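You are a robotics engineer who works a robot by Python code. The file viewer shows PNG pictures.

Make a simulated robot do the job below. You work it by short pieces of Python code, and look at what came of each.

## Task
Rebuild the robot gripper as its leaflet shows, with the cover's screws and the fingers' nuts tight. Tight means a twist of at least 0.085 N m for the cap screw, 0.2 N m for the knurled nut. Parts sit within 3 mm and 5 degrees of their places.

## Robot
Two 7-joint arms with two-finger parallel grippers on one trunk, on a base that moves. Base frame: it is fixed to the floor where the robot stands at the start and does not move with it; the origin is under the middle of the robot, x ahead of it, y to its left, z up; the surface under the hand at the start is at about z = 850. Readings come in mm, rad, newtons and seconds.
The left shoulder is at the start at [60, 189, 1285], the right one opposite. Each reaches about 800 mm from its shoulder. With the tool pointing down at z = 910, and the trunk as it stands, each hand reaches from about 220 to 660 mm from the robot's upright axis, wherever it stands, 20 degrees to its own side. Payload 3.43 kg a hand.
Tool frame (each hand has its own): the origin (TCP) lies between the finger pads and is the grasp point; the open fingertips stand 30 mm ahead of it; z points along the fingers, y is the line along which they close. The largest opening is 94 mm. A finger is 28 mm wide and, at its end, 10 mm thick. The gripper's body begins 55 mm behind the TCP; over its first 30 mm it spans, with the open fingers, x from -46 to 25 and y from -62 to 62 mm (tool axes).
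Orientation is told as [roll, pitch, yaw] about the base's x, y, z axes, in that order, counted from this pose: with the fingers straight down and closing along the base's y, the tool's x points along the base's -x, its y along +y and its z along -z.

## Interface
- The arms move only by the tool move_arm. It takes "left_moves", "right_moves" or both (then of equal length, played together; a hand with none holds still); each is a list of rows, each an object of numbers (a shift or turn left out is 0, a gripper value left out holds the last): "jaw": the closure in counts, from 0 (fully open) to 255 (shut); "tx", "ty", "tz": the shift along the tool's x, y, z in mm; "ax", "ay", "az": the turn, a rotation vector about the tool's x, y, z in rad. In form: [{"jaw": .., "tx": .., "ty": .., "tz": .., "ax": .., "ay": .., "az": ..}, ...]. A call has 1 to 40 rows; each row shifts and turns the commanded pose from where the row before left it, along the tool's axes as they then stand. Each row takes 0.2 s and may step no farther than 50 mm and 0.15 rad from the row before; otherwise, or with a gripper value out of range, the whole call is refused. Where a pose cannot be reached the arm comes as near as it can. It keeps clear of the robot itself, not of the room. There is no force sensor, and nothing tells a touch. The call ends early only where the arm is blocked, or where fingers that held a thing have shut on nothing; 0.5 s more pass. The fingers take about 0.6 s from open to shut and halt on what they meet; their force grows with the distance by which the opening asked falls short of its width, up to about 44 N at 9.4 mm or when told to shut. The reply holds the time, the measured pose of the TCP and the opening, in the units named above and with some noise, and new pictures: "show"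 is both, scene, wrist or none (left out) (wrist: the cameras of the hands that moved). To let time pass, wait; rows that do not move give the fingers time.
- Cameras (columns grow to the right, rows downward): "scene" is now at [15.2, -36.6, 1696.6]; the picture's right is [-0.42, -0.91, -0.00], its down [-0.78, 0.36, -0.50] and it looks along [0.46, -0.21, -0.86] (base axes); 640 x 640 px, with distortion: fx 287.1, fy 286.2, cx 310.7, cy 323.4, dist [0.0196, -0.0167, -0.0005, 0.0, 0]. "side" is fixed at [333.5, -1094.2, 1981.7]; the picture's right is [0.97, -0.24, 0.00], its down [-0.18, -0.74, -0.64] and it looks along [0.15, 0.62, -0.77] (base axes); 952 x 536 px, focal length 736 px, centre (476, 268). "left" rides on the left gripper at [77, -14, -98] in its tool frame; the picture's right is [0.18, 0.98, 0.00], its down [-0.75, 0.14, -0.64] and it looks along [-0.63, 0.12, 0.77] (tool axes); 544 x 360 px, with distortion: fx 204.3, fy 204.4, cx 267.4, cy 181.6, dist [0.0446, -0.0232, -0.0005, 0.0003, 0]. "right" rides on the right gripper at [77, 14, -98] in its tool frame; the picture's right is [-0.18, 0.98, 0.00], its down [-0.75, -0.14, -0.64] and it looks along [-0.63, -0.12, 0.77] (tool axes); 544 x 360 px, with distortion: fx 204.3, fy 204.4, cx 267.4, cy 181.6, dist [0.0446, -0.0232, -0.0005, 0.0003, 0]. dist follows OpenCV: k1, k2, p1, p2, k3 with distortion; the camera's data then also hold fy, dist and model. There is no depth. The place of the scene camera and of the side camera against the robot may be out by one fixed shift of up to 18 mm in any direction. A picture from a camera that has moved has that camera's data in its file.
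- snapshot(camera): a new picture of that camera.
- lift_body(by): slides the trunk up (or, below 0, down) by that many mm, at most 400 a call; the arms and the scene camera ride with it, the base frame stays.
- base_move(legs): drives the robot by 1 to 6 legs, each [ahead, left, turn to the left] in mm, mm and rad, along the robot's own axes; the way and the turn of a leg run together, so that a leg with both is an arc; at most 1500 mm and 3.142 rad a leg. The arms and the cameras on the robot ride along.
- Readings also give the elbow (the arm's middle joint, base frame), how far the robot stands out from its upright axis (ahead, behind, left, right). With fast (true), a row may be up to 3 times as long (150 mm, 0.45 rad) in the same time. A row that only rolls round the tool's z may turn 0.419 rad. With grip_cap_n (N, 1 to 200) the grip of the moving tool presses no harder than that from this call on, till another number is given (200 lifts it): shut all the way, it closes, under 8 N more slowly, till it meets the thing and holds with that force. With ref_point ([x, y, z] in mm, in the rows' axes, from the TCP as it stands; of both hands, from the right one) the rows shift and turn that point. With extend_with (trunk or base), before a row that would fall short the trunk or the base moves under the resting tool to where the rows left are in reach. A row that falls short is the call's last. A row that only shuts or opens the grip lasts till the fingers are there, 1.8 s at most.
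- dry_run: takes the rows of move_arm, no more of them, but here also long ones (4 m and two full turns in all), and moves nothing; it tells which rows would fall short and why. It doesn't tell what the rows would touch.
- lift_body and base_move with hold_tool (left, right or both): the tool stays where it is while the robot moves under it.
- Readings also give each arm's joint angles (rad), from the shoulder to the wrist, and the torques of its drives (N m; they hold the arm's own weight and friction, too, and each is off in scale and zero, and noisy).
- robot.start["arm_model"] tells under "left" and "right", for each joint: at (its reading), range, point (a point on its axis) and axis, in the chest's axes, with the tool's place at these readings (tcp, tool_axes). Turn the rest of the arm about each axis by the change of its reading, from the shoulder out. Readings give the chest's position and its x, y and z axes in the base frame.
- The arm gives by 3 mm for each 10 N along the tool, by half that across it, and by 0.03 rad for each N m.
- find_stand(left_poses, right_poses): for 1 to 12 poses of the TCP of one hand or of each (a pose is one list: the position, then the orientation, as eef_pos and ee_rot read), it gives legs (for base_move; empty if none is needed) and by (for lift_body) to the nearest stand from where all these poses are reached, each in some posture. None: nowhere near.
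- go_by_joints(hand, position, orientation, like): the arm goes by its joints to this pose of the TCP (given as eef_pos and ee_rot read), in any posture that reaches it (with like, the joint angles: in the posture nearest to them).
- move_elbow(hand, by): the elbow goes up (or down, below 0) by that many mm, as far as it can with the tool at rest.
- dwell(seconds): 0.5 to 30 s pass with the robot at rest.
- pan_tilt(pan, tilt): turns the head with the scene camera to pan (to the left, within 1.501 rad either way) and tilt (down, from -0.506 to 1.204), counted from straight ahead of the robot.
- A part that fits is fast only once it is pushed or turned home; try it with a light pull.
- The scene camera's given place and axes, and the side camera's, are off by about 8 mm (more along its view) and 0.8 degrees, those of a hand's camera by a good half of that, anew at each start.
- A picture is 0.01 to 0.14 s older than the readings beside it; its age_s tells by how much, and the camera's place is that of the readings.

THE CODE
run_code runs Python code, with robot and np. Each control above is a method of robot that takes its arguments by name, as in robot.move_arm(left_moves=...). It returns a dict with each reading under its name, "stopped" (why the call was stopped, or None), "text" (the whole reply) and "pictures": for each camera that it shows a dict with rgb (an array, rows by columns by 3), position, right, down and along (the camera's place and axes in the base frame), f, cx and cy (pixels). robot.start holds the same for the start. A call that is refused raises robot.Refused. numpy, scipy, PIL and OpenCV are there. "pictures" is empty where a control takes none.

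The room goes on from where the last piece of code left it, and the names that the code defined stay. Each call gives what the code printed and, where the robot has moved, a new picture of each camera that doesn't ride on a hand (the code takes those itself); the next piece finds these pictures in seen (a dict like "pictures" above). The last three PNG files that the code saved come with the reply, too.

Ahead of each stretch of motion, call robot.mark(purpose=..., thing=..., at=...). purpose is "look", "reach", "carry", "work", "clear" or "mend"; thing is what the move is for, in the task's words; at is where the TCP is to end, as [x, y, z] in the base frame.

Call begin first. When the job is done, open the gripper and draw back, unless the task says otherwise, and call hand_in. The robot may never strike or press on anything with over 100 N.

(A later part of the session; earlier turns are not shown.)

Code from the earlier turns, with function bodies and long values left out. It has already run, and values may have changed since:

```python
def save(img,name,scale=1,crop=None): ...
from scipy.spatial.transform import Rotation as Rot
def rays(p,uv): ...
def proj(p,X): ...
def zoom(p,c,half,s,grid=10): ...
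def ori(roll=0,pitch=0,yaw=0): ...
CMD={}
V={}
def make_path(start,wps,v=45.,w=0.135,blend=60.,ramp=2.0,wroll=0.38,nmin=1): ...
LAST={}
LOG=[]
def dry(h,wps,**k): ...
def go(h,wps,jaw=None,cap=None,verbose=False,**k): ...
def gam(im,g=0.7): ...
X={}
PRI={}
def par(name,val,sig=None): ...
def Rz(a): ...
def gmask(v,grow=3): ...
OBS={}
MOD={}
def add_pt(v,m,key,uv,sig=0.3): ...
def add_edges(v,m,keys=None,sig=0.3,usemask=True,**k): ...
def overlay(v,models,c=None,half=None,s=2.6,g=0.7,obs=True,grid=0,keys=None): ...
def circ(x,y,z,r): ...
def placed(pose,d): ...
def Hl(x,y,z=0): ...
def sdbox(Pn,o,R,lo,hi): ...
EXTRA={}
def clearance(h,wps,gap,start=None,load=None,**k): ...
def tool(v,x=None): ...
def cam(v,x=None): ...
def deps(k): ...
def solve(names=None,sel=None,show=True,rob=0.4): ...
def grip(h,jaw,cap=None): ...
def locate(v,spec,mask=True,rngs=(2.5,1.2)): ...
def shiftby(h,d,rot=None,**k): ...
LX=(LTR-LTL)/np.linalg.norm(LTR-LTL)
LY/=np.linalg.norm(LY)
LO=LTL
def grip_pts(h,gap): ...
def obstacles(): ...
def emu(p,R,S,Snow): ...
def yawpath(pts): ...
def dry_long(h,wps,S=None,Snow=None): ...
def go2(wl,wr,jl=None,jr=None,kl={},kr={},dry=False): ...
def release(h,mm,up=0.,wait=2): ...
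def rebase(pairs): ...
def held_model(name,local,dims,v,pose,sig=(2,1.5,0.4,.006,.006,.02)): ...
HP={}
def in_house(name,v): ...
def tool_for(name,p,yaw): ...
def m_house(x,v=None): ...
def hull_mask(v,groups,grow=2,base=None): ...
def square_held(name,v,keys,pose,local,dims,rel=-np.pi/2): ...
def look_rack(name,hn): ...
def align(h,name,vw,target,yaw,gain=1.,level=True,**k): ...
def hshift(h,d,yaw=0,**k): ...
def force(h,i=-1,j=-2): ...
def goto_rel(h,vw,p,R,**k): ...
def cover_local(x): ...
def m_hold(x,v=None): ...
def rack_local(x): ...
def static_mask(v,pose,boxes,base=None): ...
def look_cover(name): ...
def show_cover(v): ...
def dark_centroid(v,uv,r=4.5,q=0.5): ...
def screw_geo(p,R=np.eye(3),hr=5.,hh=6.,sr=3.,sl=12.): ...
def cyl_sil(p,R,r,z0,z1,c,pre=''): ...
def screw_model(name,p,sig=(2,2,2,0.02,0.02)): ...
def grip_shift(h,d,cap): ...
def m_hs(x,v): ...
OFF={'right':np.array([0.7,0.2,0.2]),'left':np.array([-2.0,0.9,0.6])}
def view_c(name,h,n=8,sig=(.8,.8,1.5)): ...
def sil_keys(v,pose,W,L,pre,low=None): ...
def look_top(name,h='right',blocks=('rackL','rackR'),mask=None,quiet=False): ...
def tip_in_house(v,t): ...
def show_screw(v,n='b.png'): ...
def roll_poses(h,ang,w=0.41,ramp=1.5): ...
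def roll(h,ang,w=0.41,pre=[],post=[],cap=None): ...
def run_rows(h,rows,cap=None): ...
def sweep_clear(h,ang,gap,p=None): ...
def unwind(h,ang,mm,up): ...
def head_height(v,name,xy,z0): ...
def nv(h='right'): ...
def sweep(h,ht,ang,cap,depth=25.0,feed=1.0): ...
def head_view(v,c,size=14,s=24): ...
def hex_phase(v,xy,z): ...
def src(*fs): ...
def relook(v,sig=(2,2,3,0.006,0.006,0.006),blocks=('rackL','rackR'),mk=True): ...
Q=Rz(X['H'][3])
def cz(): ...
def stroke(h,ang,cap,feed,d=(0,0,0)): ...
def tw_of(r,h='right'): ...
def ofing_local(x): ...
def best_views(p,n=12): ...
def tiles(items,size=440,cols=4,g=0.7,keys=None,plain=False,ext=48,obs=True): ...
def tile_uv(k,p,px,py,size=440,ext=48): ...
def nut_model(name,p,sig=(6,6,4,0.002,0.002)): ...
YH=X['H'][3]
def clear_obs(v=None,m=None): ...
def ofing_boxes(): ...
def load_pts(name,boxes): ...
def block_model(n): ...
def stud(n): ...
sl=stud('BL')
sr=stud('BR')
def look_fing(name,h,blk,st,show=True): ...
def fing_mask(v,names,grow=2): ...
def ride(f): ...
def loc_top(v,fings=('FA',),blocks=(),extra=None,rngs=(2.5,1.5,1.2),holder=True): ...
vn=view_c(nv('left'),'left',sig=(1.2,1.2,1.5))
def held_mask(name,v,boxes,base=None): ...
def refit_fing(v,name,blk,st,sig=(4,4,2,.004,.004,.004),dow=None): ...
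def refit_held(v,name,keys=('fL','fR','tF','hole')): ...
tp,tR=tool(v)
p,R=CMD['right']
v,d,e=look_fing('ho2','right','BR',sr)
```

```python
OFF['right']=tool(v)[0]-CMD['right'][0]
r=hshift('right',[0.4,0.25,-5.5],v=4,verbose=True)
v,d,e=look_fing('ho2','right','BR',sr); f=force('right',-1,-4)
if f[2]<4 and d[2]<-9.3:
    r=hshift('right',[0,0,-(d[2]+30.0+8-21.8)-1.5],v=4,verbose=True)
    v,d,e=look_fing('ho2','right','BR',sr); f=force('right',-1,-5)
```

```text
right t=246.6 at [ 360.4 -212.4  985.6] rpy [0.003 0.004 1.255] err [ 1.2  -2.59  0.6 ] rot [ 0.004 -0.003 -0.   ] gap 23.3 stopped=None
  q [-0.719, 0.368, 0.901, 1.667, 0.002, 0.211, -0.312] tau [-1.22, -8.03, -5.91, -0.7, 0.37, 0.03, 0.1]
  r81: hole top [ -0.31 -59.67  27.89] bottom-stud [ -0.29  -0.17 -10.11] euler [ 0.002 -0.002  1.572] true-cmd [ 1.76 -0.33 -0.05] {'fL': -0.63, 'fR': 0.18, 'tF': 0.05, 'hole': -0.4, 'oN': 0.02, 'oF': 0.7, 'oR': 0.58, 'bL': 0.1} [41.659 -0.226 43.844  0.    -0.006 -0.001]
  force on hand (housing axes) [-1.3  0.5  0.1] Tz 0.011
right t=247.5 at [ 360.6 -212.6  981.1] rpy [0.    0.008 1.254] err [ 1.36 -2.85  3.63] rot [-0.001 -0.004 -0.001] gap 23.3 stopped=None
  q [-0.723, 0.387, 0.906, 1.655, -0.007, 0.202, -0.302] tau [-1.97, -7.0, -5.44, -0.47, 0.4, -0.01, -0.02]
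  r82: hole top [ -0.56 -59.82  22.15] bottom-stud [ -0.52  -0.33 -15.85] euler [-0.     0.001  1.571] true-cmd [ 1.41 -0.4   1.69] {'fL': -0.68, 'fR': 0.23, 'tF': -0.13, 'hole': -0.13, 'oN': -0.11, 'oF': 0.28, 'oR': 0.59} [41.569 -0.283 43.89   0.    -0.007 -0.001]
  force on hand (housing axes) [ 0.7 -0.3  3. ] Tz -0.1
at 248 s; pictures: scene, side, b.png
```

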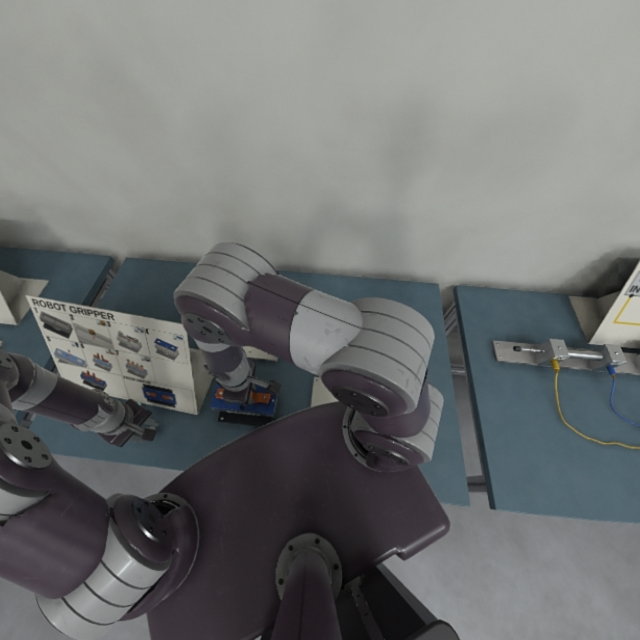

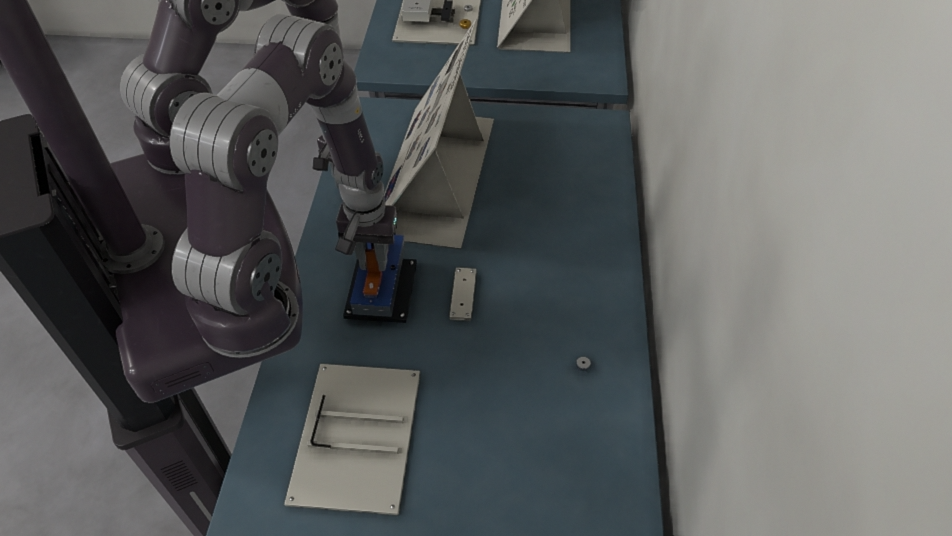

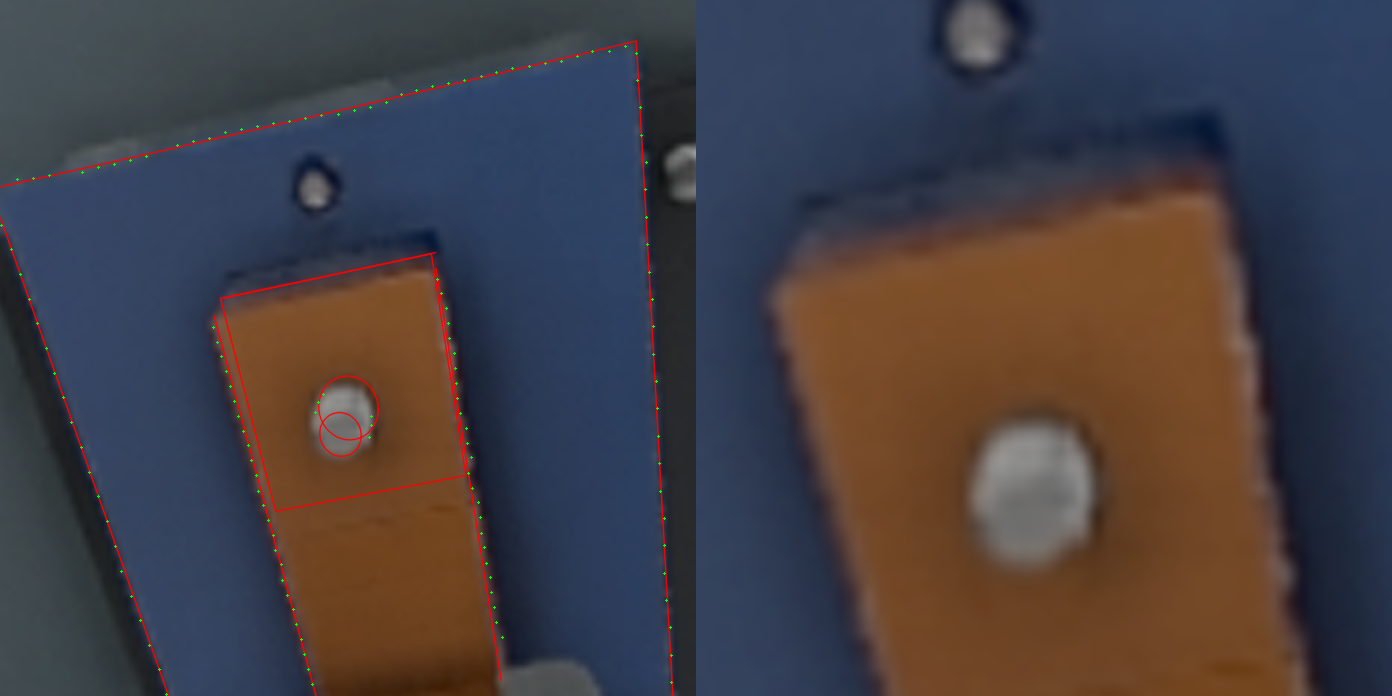

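```python
print(best_views(X['NB'][:3],8)); print(best_views(X['NA'][:3],8))
it=[(k,'NB',X['NB'][:3]-[0,0,6]) for k in('r74','r76','r45','r24')]+[(k,'NA',X['NA'][:3]-[0,0,6]) for k in(vn,'r49','r59','r47')]
save(np.vstack([tiles(it,ext=20,plain=True,g=0.6),tiles(it,ext=20,obs=False)]),'a.png')
save(gam(V[vn]['rgb']),'b.png',2)
```

```text
[(np.float64(0.98), 'r76', [-106, -137, 144]), (np.float64(0.91), 'r45', [-244, 220, 131]), (np.float64(0.88), 'r44', [-244, 220, 143]), (np.float64(0.84), 'r24', [-262, 163, 129]), (np.float64(0.84), 'r23', [-263, 163, 131]), (np.float64(0.81), 'r22', [-262, 164, 142]), (np.float64(0.7), 'l21', [-333, 278, 177]), (np.float64(0.7), 'l20', [-332, 279, 177])]
[(np.float64(1.29), 'l75', [-46, -66, 140]), (np.float64(0.92), 'r49', [76, -273, 189]), (np.float64(0.91), 'r59', [-86, -272, 187]), (np.float64(0.87), 'r58', [-83, -277, 187]), (np.float64(0.85), 'r42', [-25, -310, 187]), (np.float64(0.79), 'r38', [131, -292, 186]), (np.float64(0.79), 'r30', [130, -290, 189]), (np.float64(0.78), 'r36', [131, -293, 186])]
at 248 s; pictures: a.png, b.png
```

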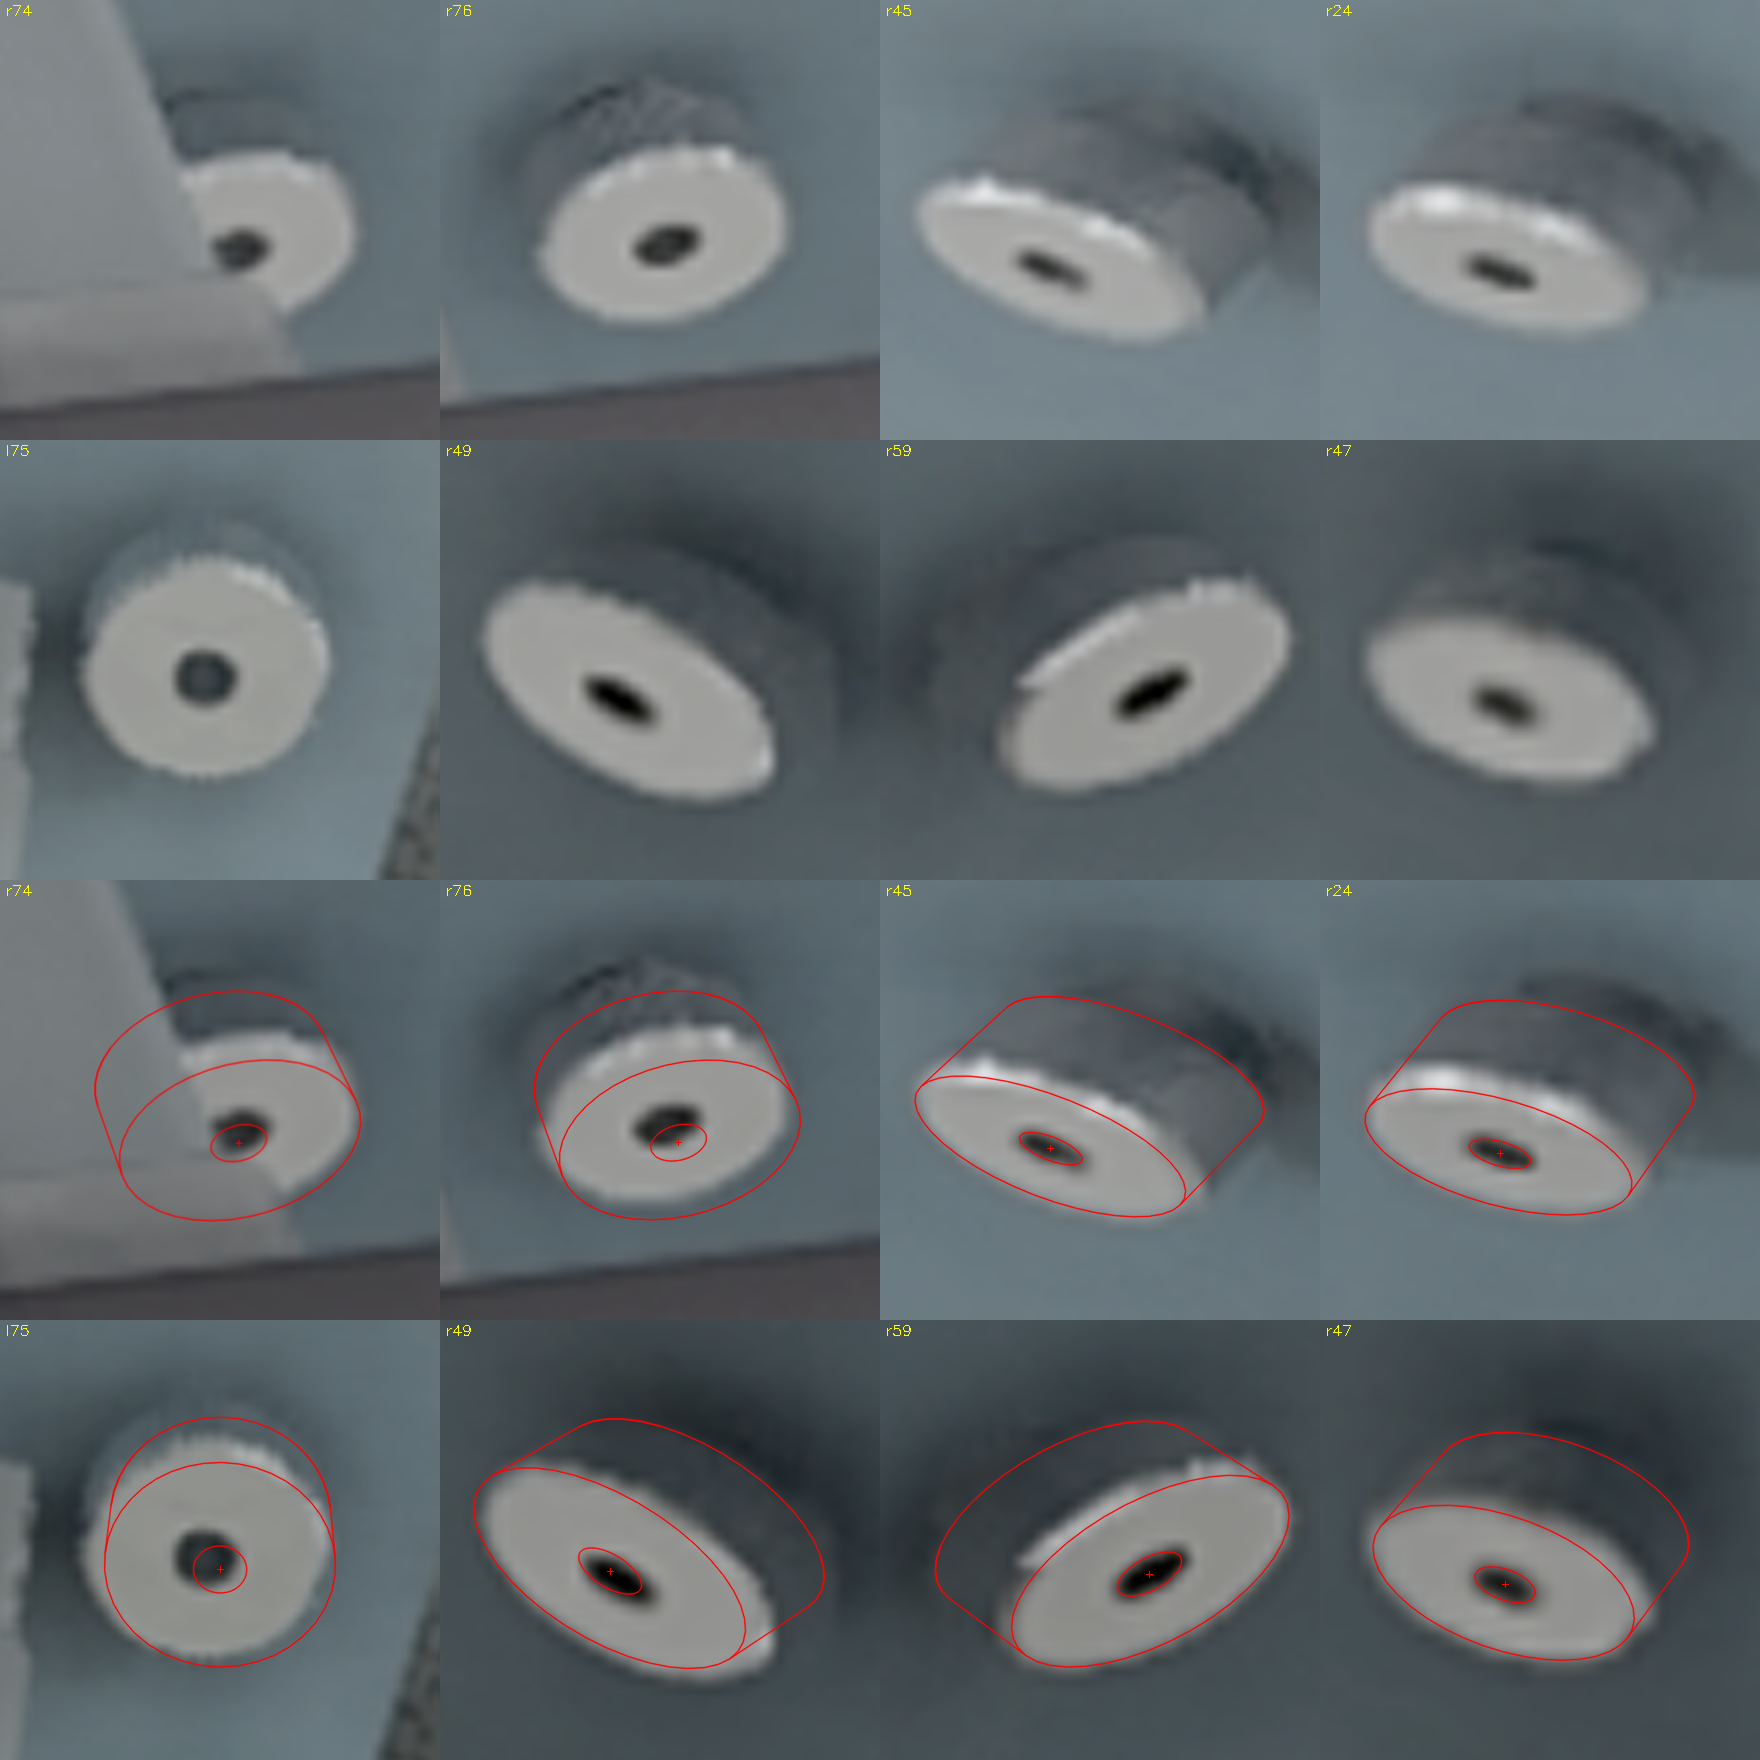

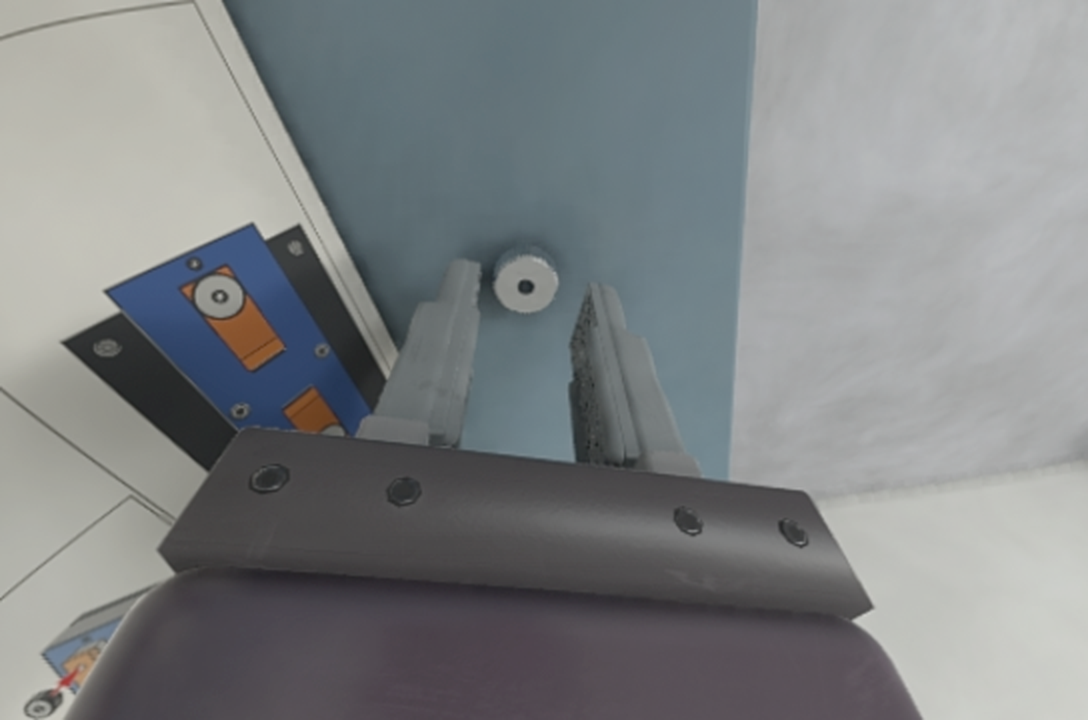

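```python
for k in [k for k in OBS if k[1] in('NA','NB') and k[0] in('r58','r40','l21','r49')]: del OBS[k]
X['Nd'][:]=[12.1,10.5,3.1]; PRI['Nd']=(X['Nd'].copy(),np.array([1,1,0.3]))
for k,m,(px,py) in [('r74','NB',(243,250)),(vn,'NA',(205,238))]:
    uv=tile_uv(k,X[m][:3]-[0,0,6],px,py,ext=20); add_pt(k,m,'c',dark_centroid(k,uv,7) if k==vn else uv,0.15 if k==vn else 0.5)
solve(['NA','NB','e_'+vn],show=False)
for k in [k for k in OBS if k[1] in('NA','NB') and k[2]=='far']: del OBS[k]
add_edges(vn,'NA',['far','hole'],rng=1.5); solve(['NA','NB','Nd','e_'+vn])
tp,tR=tool(vn); print('nut A in tool',tR.T@(X['NA'][:3]-tp), tp-CMD['left'][0])
# height from the collar's outline in oblique views
for k,(hx,hy),(cx_,cy_) in [('r45',(170,270),(322,122)),('r24',(180,273),(303,108)),('r76',(227,245),(155,92))]:
    c=cam(k); p=X['NB'][:3]; u0=tile_uv(k,p-[0,0,6],hx,hy,ext=20); u1=tile_uv(k,p-[0,0,6],cx_,cy_,ext=20); r0,r1=rays(c,u0)[0],rays(c,u1)[0]
    el=-np.arcsin(r0[2]); D=np.linalg.norm(p-c['position']); print(k,np.degrees(el),(-np.arcsin(r1[2])-el)*D,[round(((-np.arcsin(r1[2])-el)*D-rc*np.sin(el+0.04))/np.cos(el+0.04),1) for rc in(7,8,9,10)])
```

```text
NA [343.7981  73.0518 865.0031  -0.0001  -0.    ] +- [0.443 1.239 1.05  0.002 0.002]
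NB [ 691.2523 -451.2097  865.8127    0.        0.    ] +- [0.408 0.324 0.33  0.002 0.002]
Nd [11.7431 10.5     3.1809] +- [0.197 1.    0.104]
e_l75 [-1.2607  0.728   0.3761  0.0001  0.     -0.    ] +- [0.608 0.883 1.275 0.001 0.001 0.001]
median |res| {'r59': 0.29, 'r47': 0.18, 'sd': 0.09, 'r45': 0.28, 'r44': 0.28, 'r24': 0.11, 'r74': 0.53, 'l75': 0.1}
bad [(('r74', 'NB', 'c'), 0.46)]
nut A in tool [ 1.613 -1.316 41.854] [-2.689  0.825  1.506]
r45 21.71832453654452 17.309782779782 [np.float64(15.8), np.float64(15.4), np.float64(14.9), np.float64(14.5)]
r24 22.787229104928556 17.332032059587007 [np.float64(15.9), np.float64(15.4), np.float64(14.9), np.float64(14.5)]
r76 40.246155020067235 16.92020173971186 [np.float64(16.5), np.float64(15.6), np.float64(14.7), np.float64(13.8)]
at 248 s; pictures: none, as the robot has not moved
```

```python
pB,RB=HP['ho2'](X,v); par('FB',list(pB)+[YH+np.pi/2,0,0],[1,1,0.5,0.05,0.02,0.02]); X['FB'][2]=X['H'][2]+21.9; MOD['FB']=((lambda x,v: placed(x['FB'],ofing_local(x))),['FB','Od'])
EXTRA['fingBu']=(X['FB'][:3],Rz(X['FB'][3]),[35.3,-12,0],[45,12,54]); EXTRA['fingBf']=(X['FB'][:3],Rz(X['FB'][3]),[-12,-12,-16],[43,12,0])
OFF['right']=np.array([1.2,-0.8,0.0])
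pr,Rr=CMD['right']; pl,Rl=CMD['left']; NBp=np.r_[X['NB'][:2],865.]
wr=[(pr+[0,0,62],Rr,25),(pr+[90,-85,62],ori(0,0,1.4)),(NBp+[-12,8,80]-OFF['right'],ori(0,0,1.75)),(NBp+[0,0,42]-OFF['right'],ori(0,0,1.75),20)]
tp,tR=tool(vn); dl=X['NA'][:3]+[0,0,19.5]-tp
wl=[(pl+[dl[0],dl[1],-8],Rl),(pl+dl,Rl)]
kr=dict(blend=[12,50,15]); kl=dict(blend=4)
res=go2(wl,wr,kl=kl,kr=kr,dry=True); print(res); cl=clearance('right',wr,36,**kr); print(cl)
if res[1]=='every row is in reach' and cl['fingBu']>3 and cl['wall']>30:
    robot.mark(purpose='clear',thing='second finger',at=[float(a) for a in pr+[0,0,62]])
    release('right',36,1.2,wait=1)
    robot.mark(purpose='reach',thing='knurled nuts',at=[float(a) for a in X['NA'][:3]+[0,0,19.5]])
    r=go2(wl,wr,kl=kl,kr=kr)
    OFF['left']=np.array([-2.6,0.6,0.9])
    vn2=view_c(nv('left'),'left',sig=(1.0,1.0,0.6)); vb=view_c(nv('right'),'right',sig=(1.2,1.2,0.7))
    save(np.hstack([overlay(vn2,['NA'],(267,155),(40,40),8),overlay(vb,['NB'],(267,150),(40,40),8)]),'a.png')
```

```text
(16, 'every row is in reach')
{'housing': 36.0, 'tray': 155.7, 'leaflet': 101.7, 'table': 27.0, 'leafback': 181.4, 'wall': 56.4, 'cover': 30.4, 'studL': 62.6, 'blockL': 56.6, 'studR': 28.5, 'blockR': 27.5, 'fingAu': 17.3, 'fingAf': 24.9, 'fingBu': 4.3, 'fingBf': 14.9}
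right t=248.2 at [ 361.  -212.4  981.4] rpy [-0.     0.009  1.255] err [ 1.75 -2.66  2.75] rot [-0.002 -0.004 -0.001] gap 36.3 stopped=None
left t=252.5 at [345.4  74.4 883.4] rpy [ 0.001 -0.004  0.798] err [-1.11  2.13  0.4 ] rot [ 0.004 -0.002 -0.002] gap 36.2 stopped=None
right t=252.5 at [ 690.7 -451.6  907.6] rpy [ 0.    -0.003  1.75 ] err [ 0.69 -1.24  0.63] rot [0.003 0.001 0.   ] gap 36.3 stopped=None
at 253 s; pictures: scene, side, a.png
```

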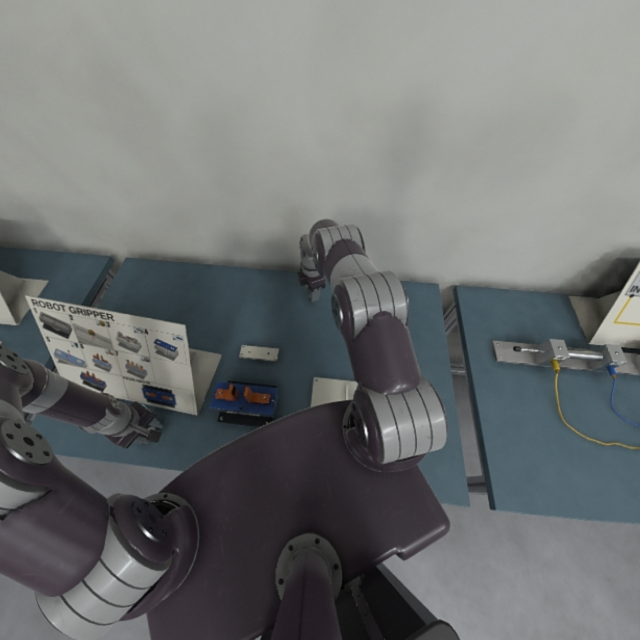

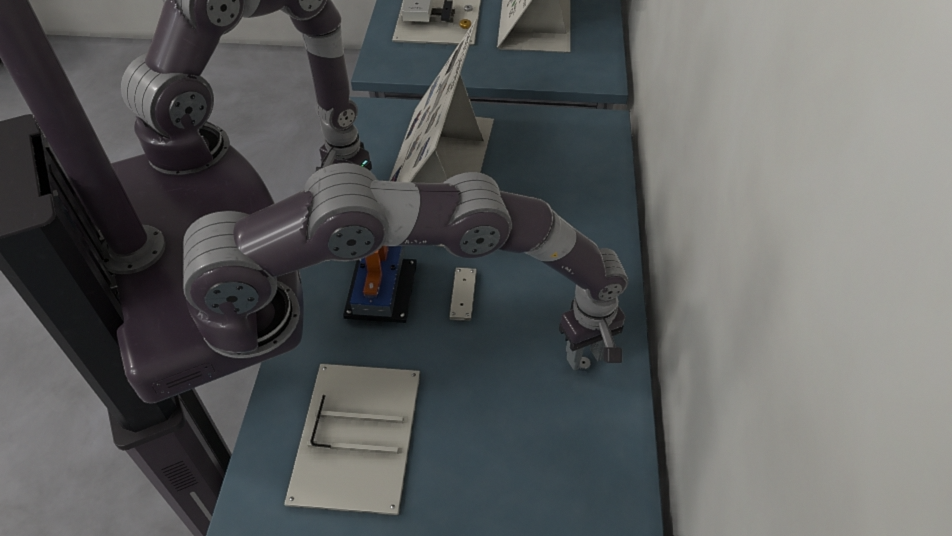

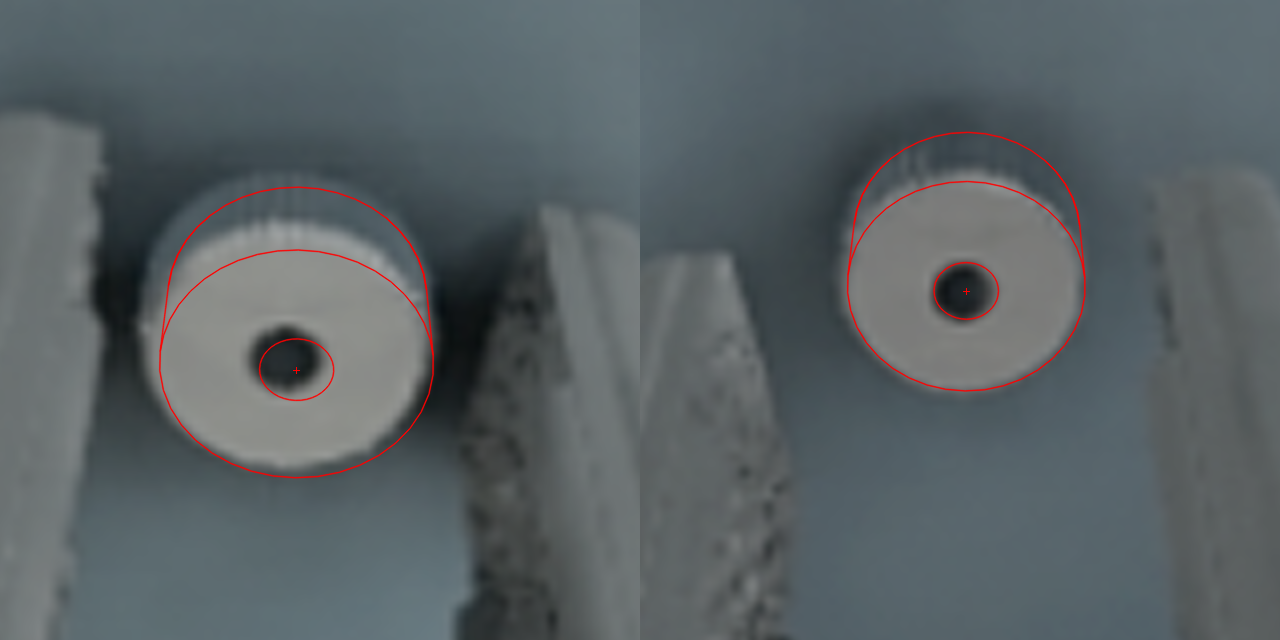

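```python
def nut_in_tool(v,zt,xy=(0,0),free=False,show=None):
    tp,tR=tool(v); nut_model('nt',tp+tR@[xy[0],xy[1],zt],sig=(3,3,3 if free else 0.01,1e-4,1e-4)); clear_obs(m='nt')
    add_pt(v,'nt','c',dark_centroid(v,proj(cam(v),X['nt'][:3]),7.5),0.4); solve(['nt'],show=False); clear_obs(m='nt')
    for rg in (1.5,1.2):
        add_edges(v,'nt',['far','hole'],rng=rg,usemask=gmask(v,1)); rr=solve(['nt'],show=False)
    t=tR.T@(X['nt'][:3]-tp); print('  nut top in tool',t.round(2),{k[2]:(len(a),round(float(np.median(a)),2)) for k,a in rr.items()})
    im=np.hstack([overlay(v,['nt'],(267,155),(32,32),10),zoom(gam(V[v]['rgb'],0.6),(267,155),(32,32),10,0)])
    if show: save(im,show)
    clear_obs(m='nt'); return t
X['Nd'][0]=11.85
for k in (vn,vn2,vb):
    tp,tR=tool(k); print(k,tp[2],V[k]['tp'][2],V[k]['eef'][2],V[k]['cmd'][0][2]); t=nut_in_tool(k,tp[2]-865.0,show={vn2:'a.png',vb:'b.png'}.get(k)); nut_in_tool(k,tp[2]-865.0,free=True)
    if k==vn2: tA=t
    if k==vb: tB=t
```

```text
l75 906.8657396258315 906.4896170885063 906.0 905.3598111973381
  nut top in tool [ 1.65 -1.35 41.86] {'far': (32, -0.1), 'hole': (16, 0.0)}
  nut top in tool [ 1.14 -1.28 42.72] {'far': (32, -0.01), 'hole': (16, 0.09)}
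l83 884.1482844696545 883.396568939309 884.4 882.9971849753173
  nut top in tool [ 1.61 -0.86 19.14] {'far': (35, -0.1), 'hole': (18, -0.05)}
  nut top in tool [ 1.05 -0.77 19.93] {'far': (35, 0.0), 'hole': (18, -0.0)}
r84 907.9152968957401 907.6305937914802 907.7 907.0
  nut top in tool [-0.75 -0.5  42.92] {'far': (31, -0.21), 'hole': (16, -0.1)}
  nut top in tool [-1.99 -0.76 44.98] {'far': (30, -0.1), 'hole': (15, -0.01)}
at 253 s; pictures: a.png, b.png
```

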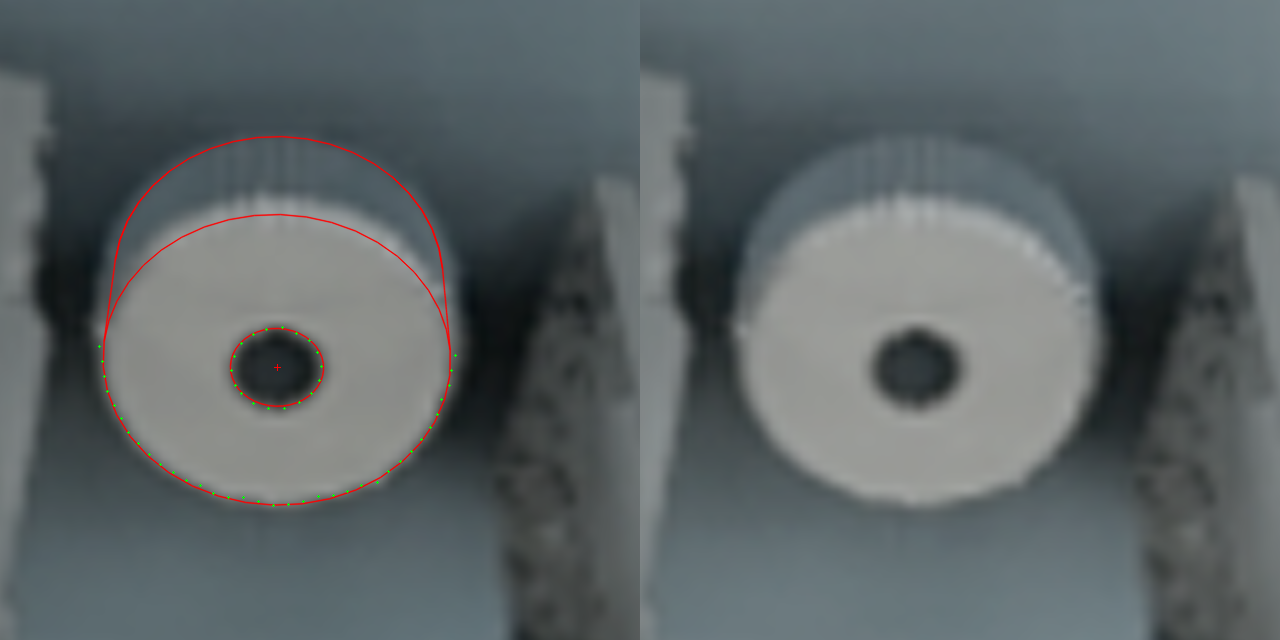

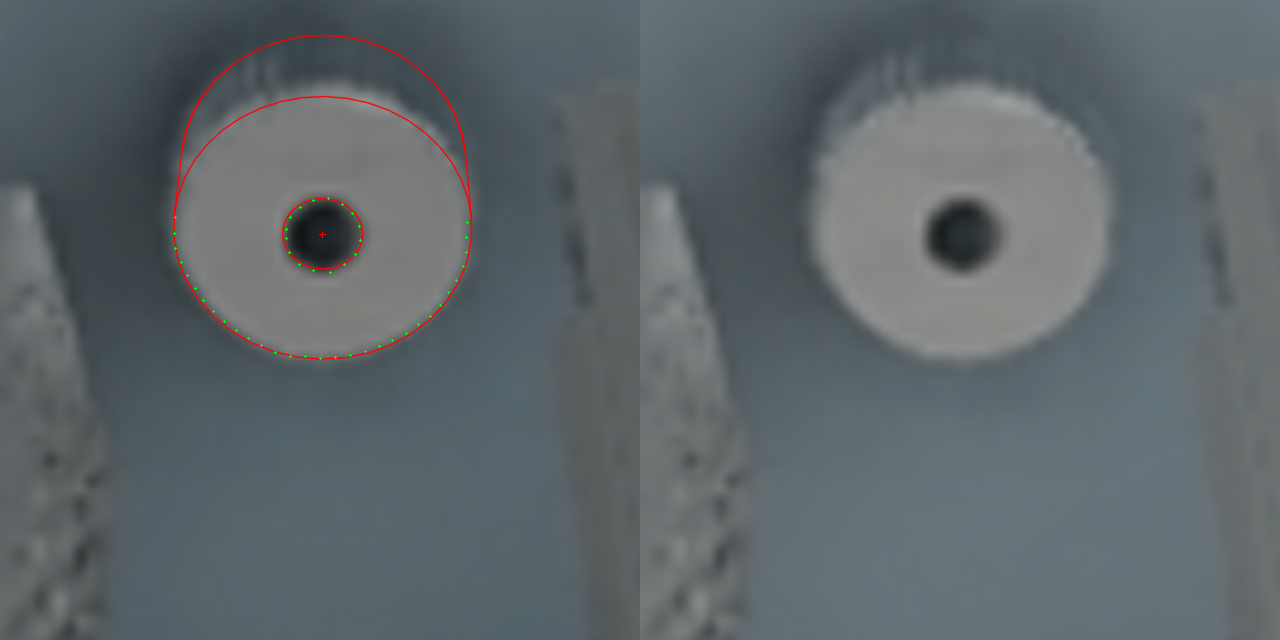

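```python
X['Nd'][0]=11.77
p,R=CMD['left']; r=go('left',[(p+R@[1.4,-0.7,0],R)],v=3)
v=view_c(nv('left'),'left',sig=(1.0,1.0,0.6)); t=nut_in_tool(v,19.3); t2=nut_in_tool(v,19.3,free=True)
if abs(t[0])<0.6:
    grip('left',255,40)
    v=view_c(nv('left'),'left',sig=(1.0,1.0,0.6)); t=nut_in_tool(v,19.3,show='a.png'); t2=nut_in_tool(v,19.3,free=True)
print([(l[3][0][2].round(1),l[2][0][2].round(1)) for l in LOG if l[0]=='left'][-4:], LAST['r']['left_eef_pos'])
```

```text
left t=253.0 at [344.3  72.4 884.9] rpy [ 0.002 -0.004  0.797] err [-1.71  1.62  1.91] rot [ 0.004 -0.001 -0.003] gap 36.2 stopped=None
  nut top in tool [ 1.1  -0.79 19.29] {'far': (35, -0.1), 'hole': (18, -0.05)}
  nut top in tool [ 0.68 -0.73 19.87] {'far': (35, -0.01), 'hole': (18, -0.01)}
[(np.float64(1045.5), np.float64(1044.9)), (np.float64(906.5), np.float64(905.4)), (np.float64(883.4), np.float64(883.0)), (np.float64(884.9), np.float64(883.0))] [343.5, 72.6, 882.6]
at 253 s; pictures: scene, side
```

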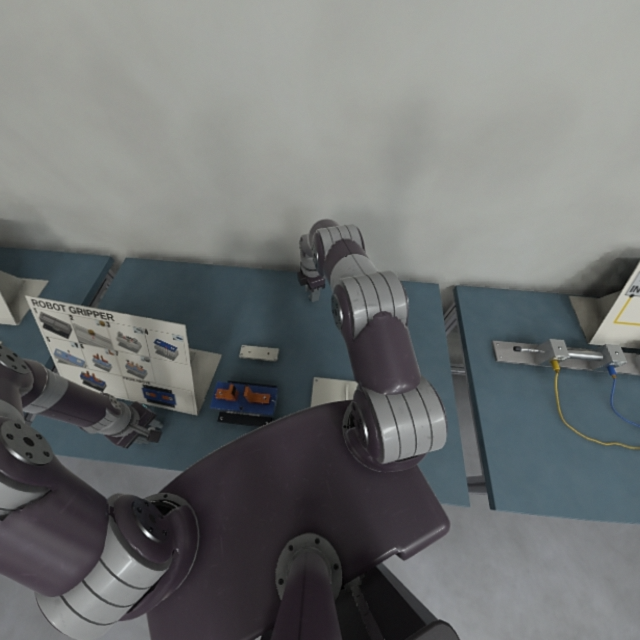

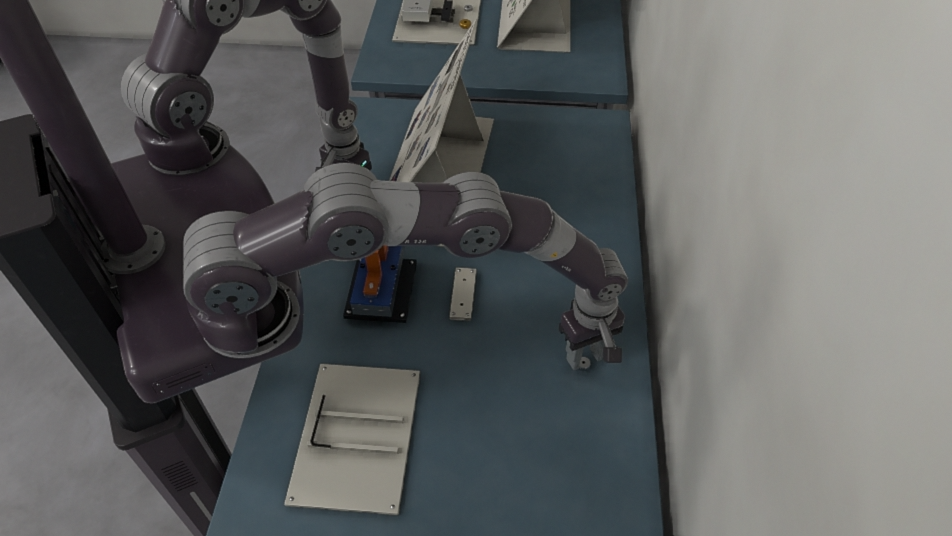

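```python
grip_shift('left',[0.85,-0.5,0],40)
v=view_c(nv('left'),'left',sig=(1.0,1.0,0.6)); t=nut_in_tool(v,19.3,show='a.png'); t2=nut_in_tool(v,19.3,free=True)
tA=(t+t2)/2
def nut_pts(t): return np.vstack([circ(t[0],t[1],t[2]+z,r) for z,r in((0,12.7),(10,12.7),(15,9),(15,4))])
for n,s in(('studL',sl),('studR',sr)): print(EXTRA[n])
p0,R0_=CMD['left']
for yw in (2.78,2.6):
    pT=Hl(sl[0],sl[1],30.3+15+tA[2]+5)-OFF['left']
    wps=[(p0+[0,0,40],R0_,25),([325,-20,1005],ori(0,0,1.5)),(pT+[-22,16,22],ori(0,0,yw-0.15)),(pT+[0,0,12],ori(0,0,yw)),(pT,ori(0,0,yw),12)]; kw=dict(blend=[20,50,15,6])
    print(len(make_path(CMD['left'],wps,**kw)),dry('left',wps,**kw)); print(clearance('left',wps,25,**kw)); print(clearance('left',wps,25,load=nut_pts(tA),**kw))
G=grip_pts('left',31); O=obstacles()
for z in (70,64,56):
    print(z,[(round(y,1),int(sdbox(G@ori(0,0,y).T+Hl(0,60,z),*O['leaflet']).min())) for y in np.r_[np.arange(3.2,1.9,-0.2),np.arange(-1.6,-3.3,-0.2)]])
```

```text
left t=253.8 at [343.8  71.  883.8] rpy [ 0.001 -0.003  0.798] err [-1.96  1.21  0.83] rot [ 0.003 -0.001 -0.002] gap 23.6 stopped=None
  nut top in tool [-0.78 -0.02 19.3 ] {'far': (20, -0.11), 'hole': (17, 0.0)}
  nut top in tool [-1.56  0.09 20.37] {'far': (20, -0.09), 'hole': (17, 0.01)}
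(array([ 385.303, -136.408,  913.562]), array([[ 0.951,  0.31 ,  0.   ],
       [-0.31 ,  0.951,  0.   ],
       [ 0.   ,  0.   ,  1.   ]]), [-3, -3, 0], [3, 3, 31])
(array([ 348.155, -250.513,  913.562]), array([[ 0.951,  0.31 ,  0.   ],
       [-0.31 ,  0.951,  0.   ],
       [ 0.   ,  0.   ,  1.   ]]), [-3, -3, 0], [3, 3, 31])
19 every row is in reach
{'housing': 39.2, 'tray': 236.7, 'leaflet': 27.9, 'table': 5.3, 'leafback': 102.9, 'wall': 393.6, 'cover': 33.6, 'studL': 12.4, 'blockL': 25.1, 'studR': 94.5, 'blockR': 88.4, 'fingAu': 9.0, 'fingAf': 17.3, 'fingBu': 48.0, 'fingBf': 56.7}
{'housing': 34.4, 'tray': 246.4, 'leaflet': 52.5, 'table': 0.5, 'leafback': 151.4, 'wall': 488.4, 'cover': 28.8, 'studL': 3.3, 'blockL': 20.3, 'studR': 104.5, 'blockR': 98.4, 'fingAu': 23.3, 'fingAf': 12.5, 'fingBu': 62.3, 'fingBf': 66.6}
18 every row is in reach
{'housing': 39.2, 'tray': 234.9, 'leaflet': 24.3, 'table': 5.3, 'leafback': 103.9, 'wall': 390.4, 'cover': 33.6, 'studL': 11.7, 'blockL': 25.1, 'studR': 92.5, 'blockR': 86.5, 'fingAu': 6.8, 'fingAf': 17.3, 'fingBu': 45.8, 'fingBf': 54.7}
{'housing': 34.4, 'tray': 246.6, 'leaflet': 52.5, 'table': 0.4, 'leafback': 151.2, 'wall': 488.4, 'cover': 28.8, 'studL': 3.3, 'blockL': 20.3, 'studR': 104.7, 'blockR': 98.7, 'fingAu': 23.5, 'fingAf': 12.5, 'fingBu': 62.5, 'fingBf': 66.8}
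70 [(np.float64(3.2), 0), (np.float64(3.0), 10), (np.float64(2.8), 29), (np.float64(2.6), 26), (np.float64(2.4), 27), (np.float64(2.2), 31), (np.float64(2.0), 31), (np.float64(-1.6), 27), (np.float64(-1.8), 34), (np.float64(-2.0), 44), (np.float64(-2.2), 40), (np.float64(-2.4), 23), (np.float64(-2.6), 7), (np.float64(-2.8), 0), (np.float64(-3.0), 0), (np.float64(-3.2), 2)]
64 [(np.float64(3.2), -2), (np.float64(3.0), 10), (np.float64(2.8), 28), (np.float64(2.6), 24), (np.float64(2.4), 26), (np.float64(2.2), 29), (np.float64(2.0), 29), (np.float64(-1.6), 26), (np.float64(-1.8), 34), (np.float64(-2.0), 44), (np.float64(-2.2), 37), (np.float64(-2.4), 20), (np.float64(-2.6), 4), (np.float64(-2.8), -1), (np.float64(-3.0), -2), (np.float64(-3.2), 2)]
56 [(np.float64(3.2), -2), (np.float64(3.0), 10), (np.float64(2.8), 25), (np.float64(2.6), 22), (np.float64(2.4), 25), (np.float64(2.2), 27), (np.float64(2.0), 25), (np.float64(-1.6), 25), (np.float64(-1.8), 34), (np.float64(-2.0), 44), (np.float64(-2.2), 33), (np.float64(-2.4), 16), (np.float64(-2.6), 0), (np.float64(-2.8), 0), (np.float64(-3.0), -2), (np.float64(-3.2), 2)]
at 254 s; pictures: scene, side, a.png
```

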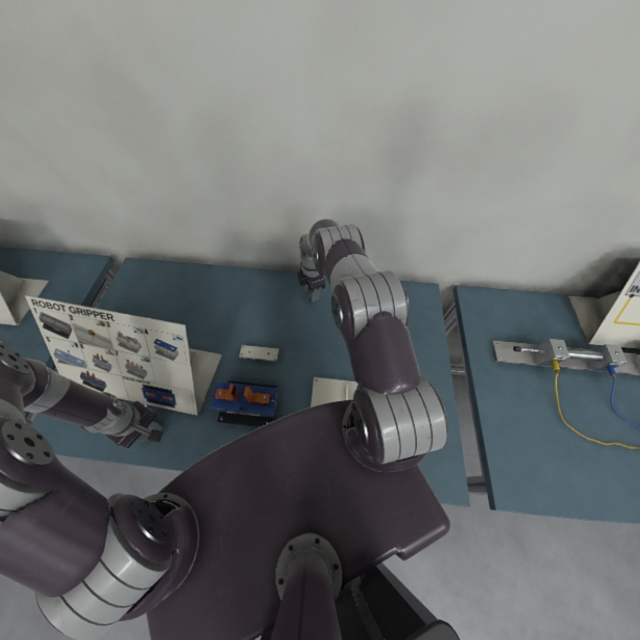

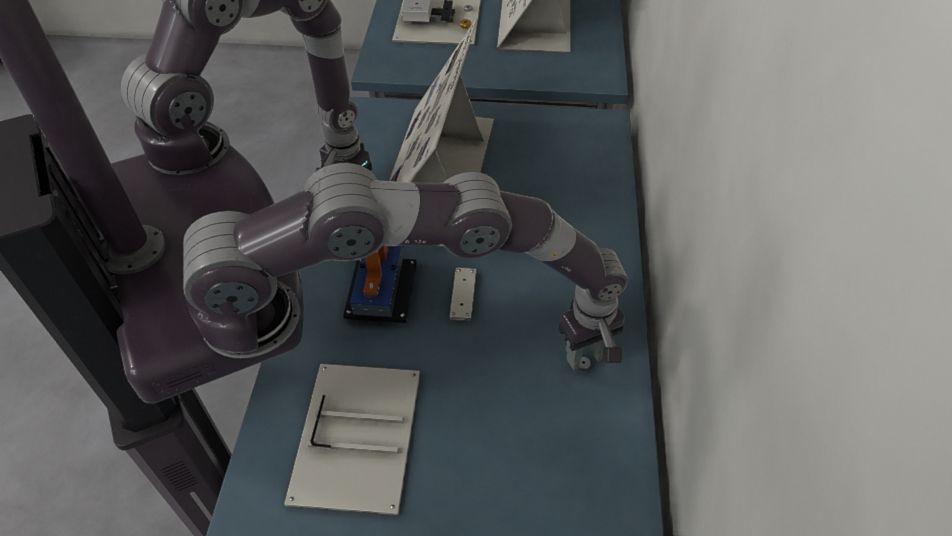

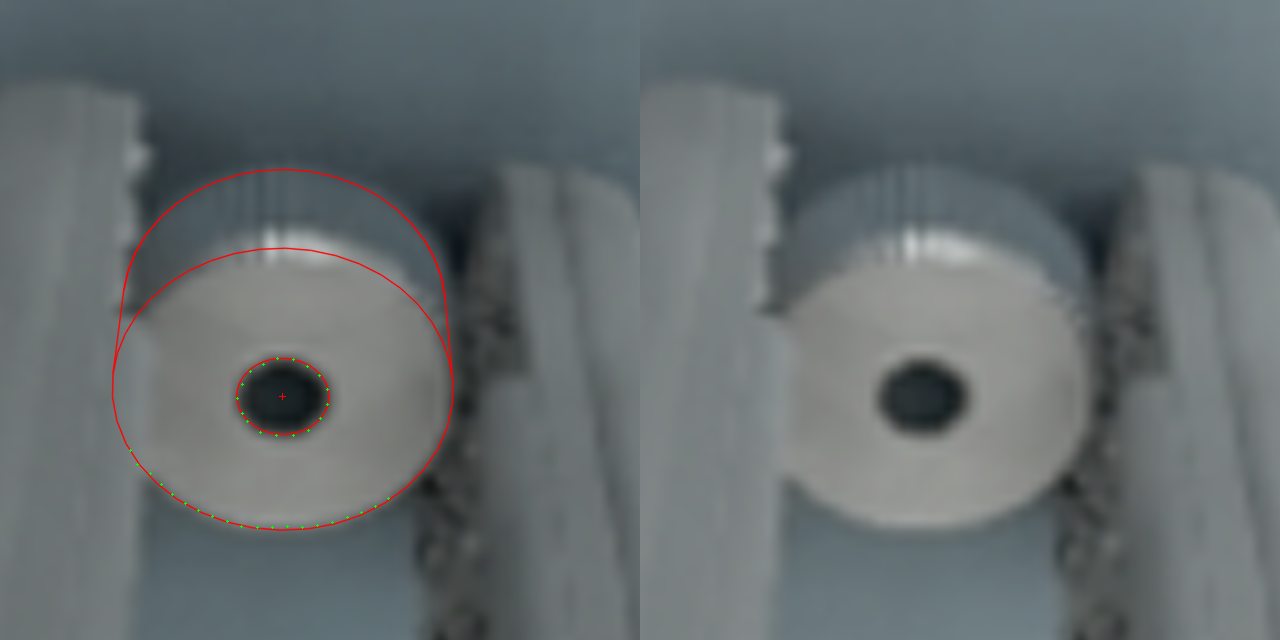

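```python
tA=np.array([-0.7,0,19.2]); yw=2.75
pT=Hl(sl[0],sl[1],30.3+15+tA[2]+4.5)-OFF['left']-ori(0,0,yw)@[tA[0],0,0]
wps=[(p0+[0,0,40],R0_,25),([320,-20,1008],ori(0,0,1.5)),(pT+[-22,20,24],ori(0,0,yw-0.15)),(pT+[0,0,12],ori(0,0,yw)),(pT,ori(0,0,yw),12)]
print(clearance('left',wps,25,**kw))
robot.mark(purpose='carry',thing='first knurled nut',at=[float(a) for a in Hl(sl[0],sl[1],64)])
r=go('left',wps,verbose=True,**kw); print(r["left joints allow a turn about the tool's z of"])
v=view_c(nv('left'),'left',sig=(2,2,1.5))
MOD['leaf']=((lambda x,v:{'e1':np.array([LO,LO+LY*303]),'e2':np.array([LO+LX*425,LO+LX*425+LY*303]),'e3':np.array([LO,LO+LX*425]),'e4':np.array([LO+LY*303,LO+LX*425+LY*303])}),['H'])
KK=['oN','oF','oL','oR','fB','fL','fR','uL','uR','t','e']
save(overlay(v,['coverOn','FA','FB','leaf'],keys=KK),'a.png')
```

```text
{'housing': 38.1, 'tray': 235.9, 'leaflet': 26.0, 'table': 5.3, 'leafback': 104.4, 'wall': 392.1, 'cover': 32.5, 'studL': 11.7, 'blockL': 24.0, 'studR': 94.2, 'blockR': 87.7, 'fingAu': 8.7, 'fingAf': 16.2, 'fingBu': 47.6, 'fingBf': 56.0}
left t=258.5 at [ 385.8 -135.6  983.5] rpy [-0.004 -0.005  2.747] err [-2.9   2.16  1.97] rot [ 0.006  0.003 -0.004] gap 23.6 stopped=None
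  q [-0.377, 0.716, 0.307, 2.121, 1.265, -0.007, 1.634] tau [0.25, -11.51, -6.16, -0.21, 0.01, -0.04, -0.05]
[6.283, -2.967]
at 259 s; pictures: scene, side, a.png
```

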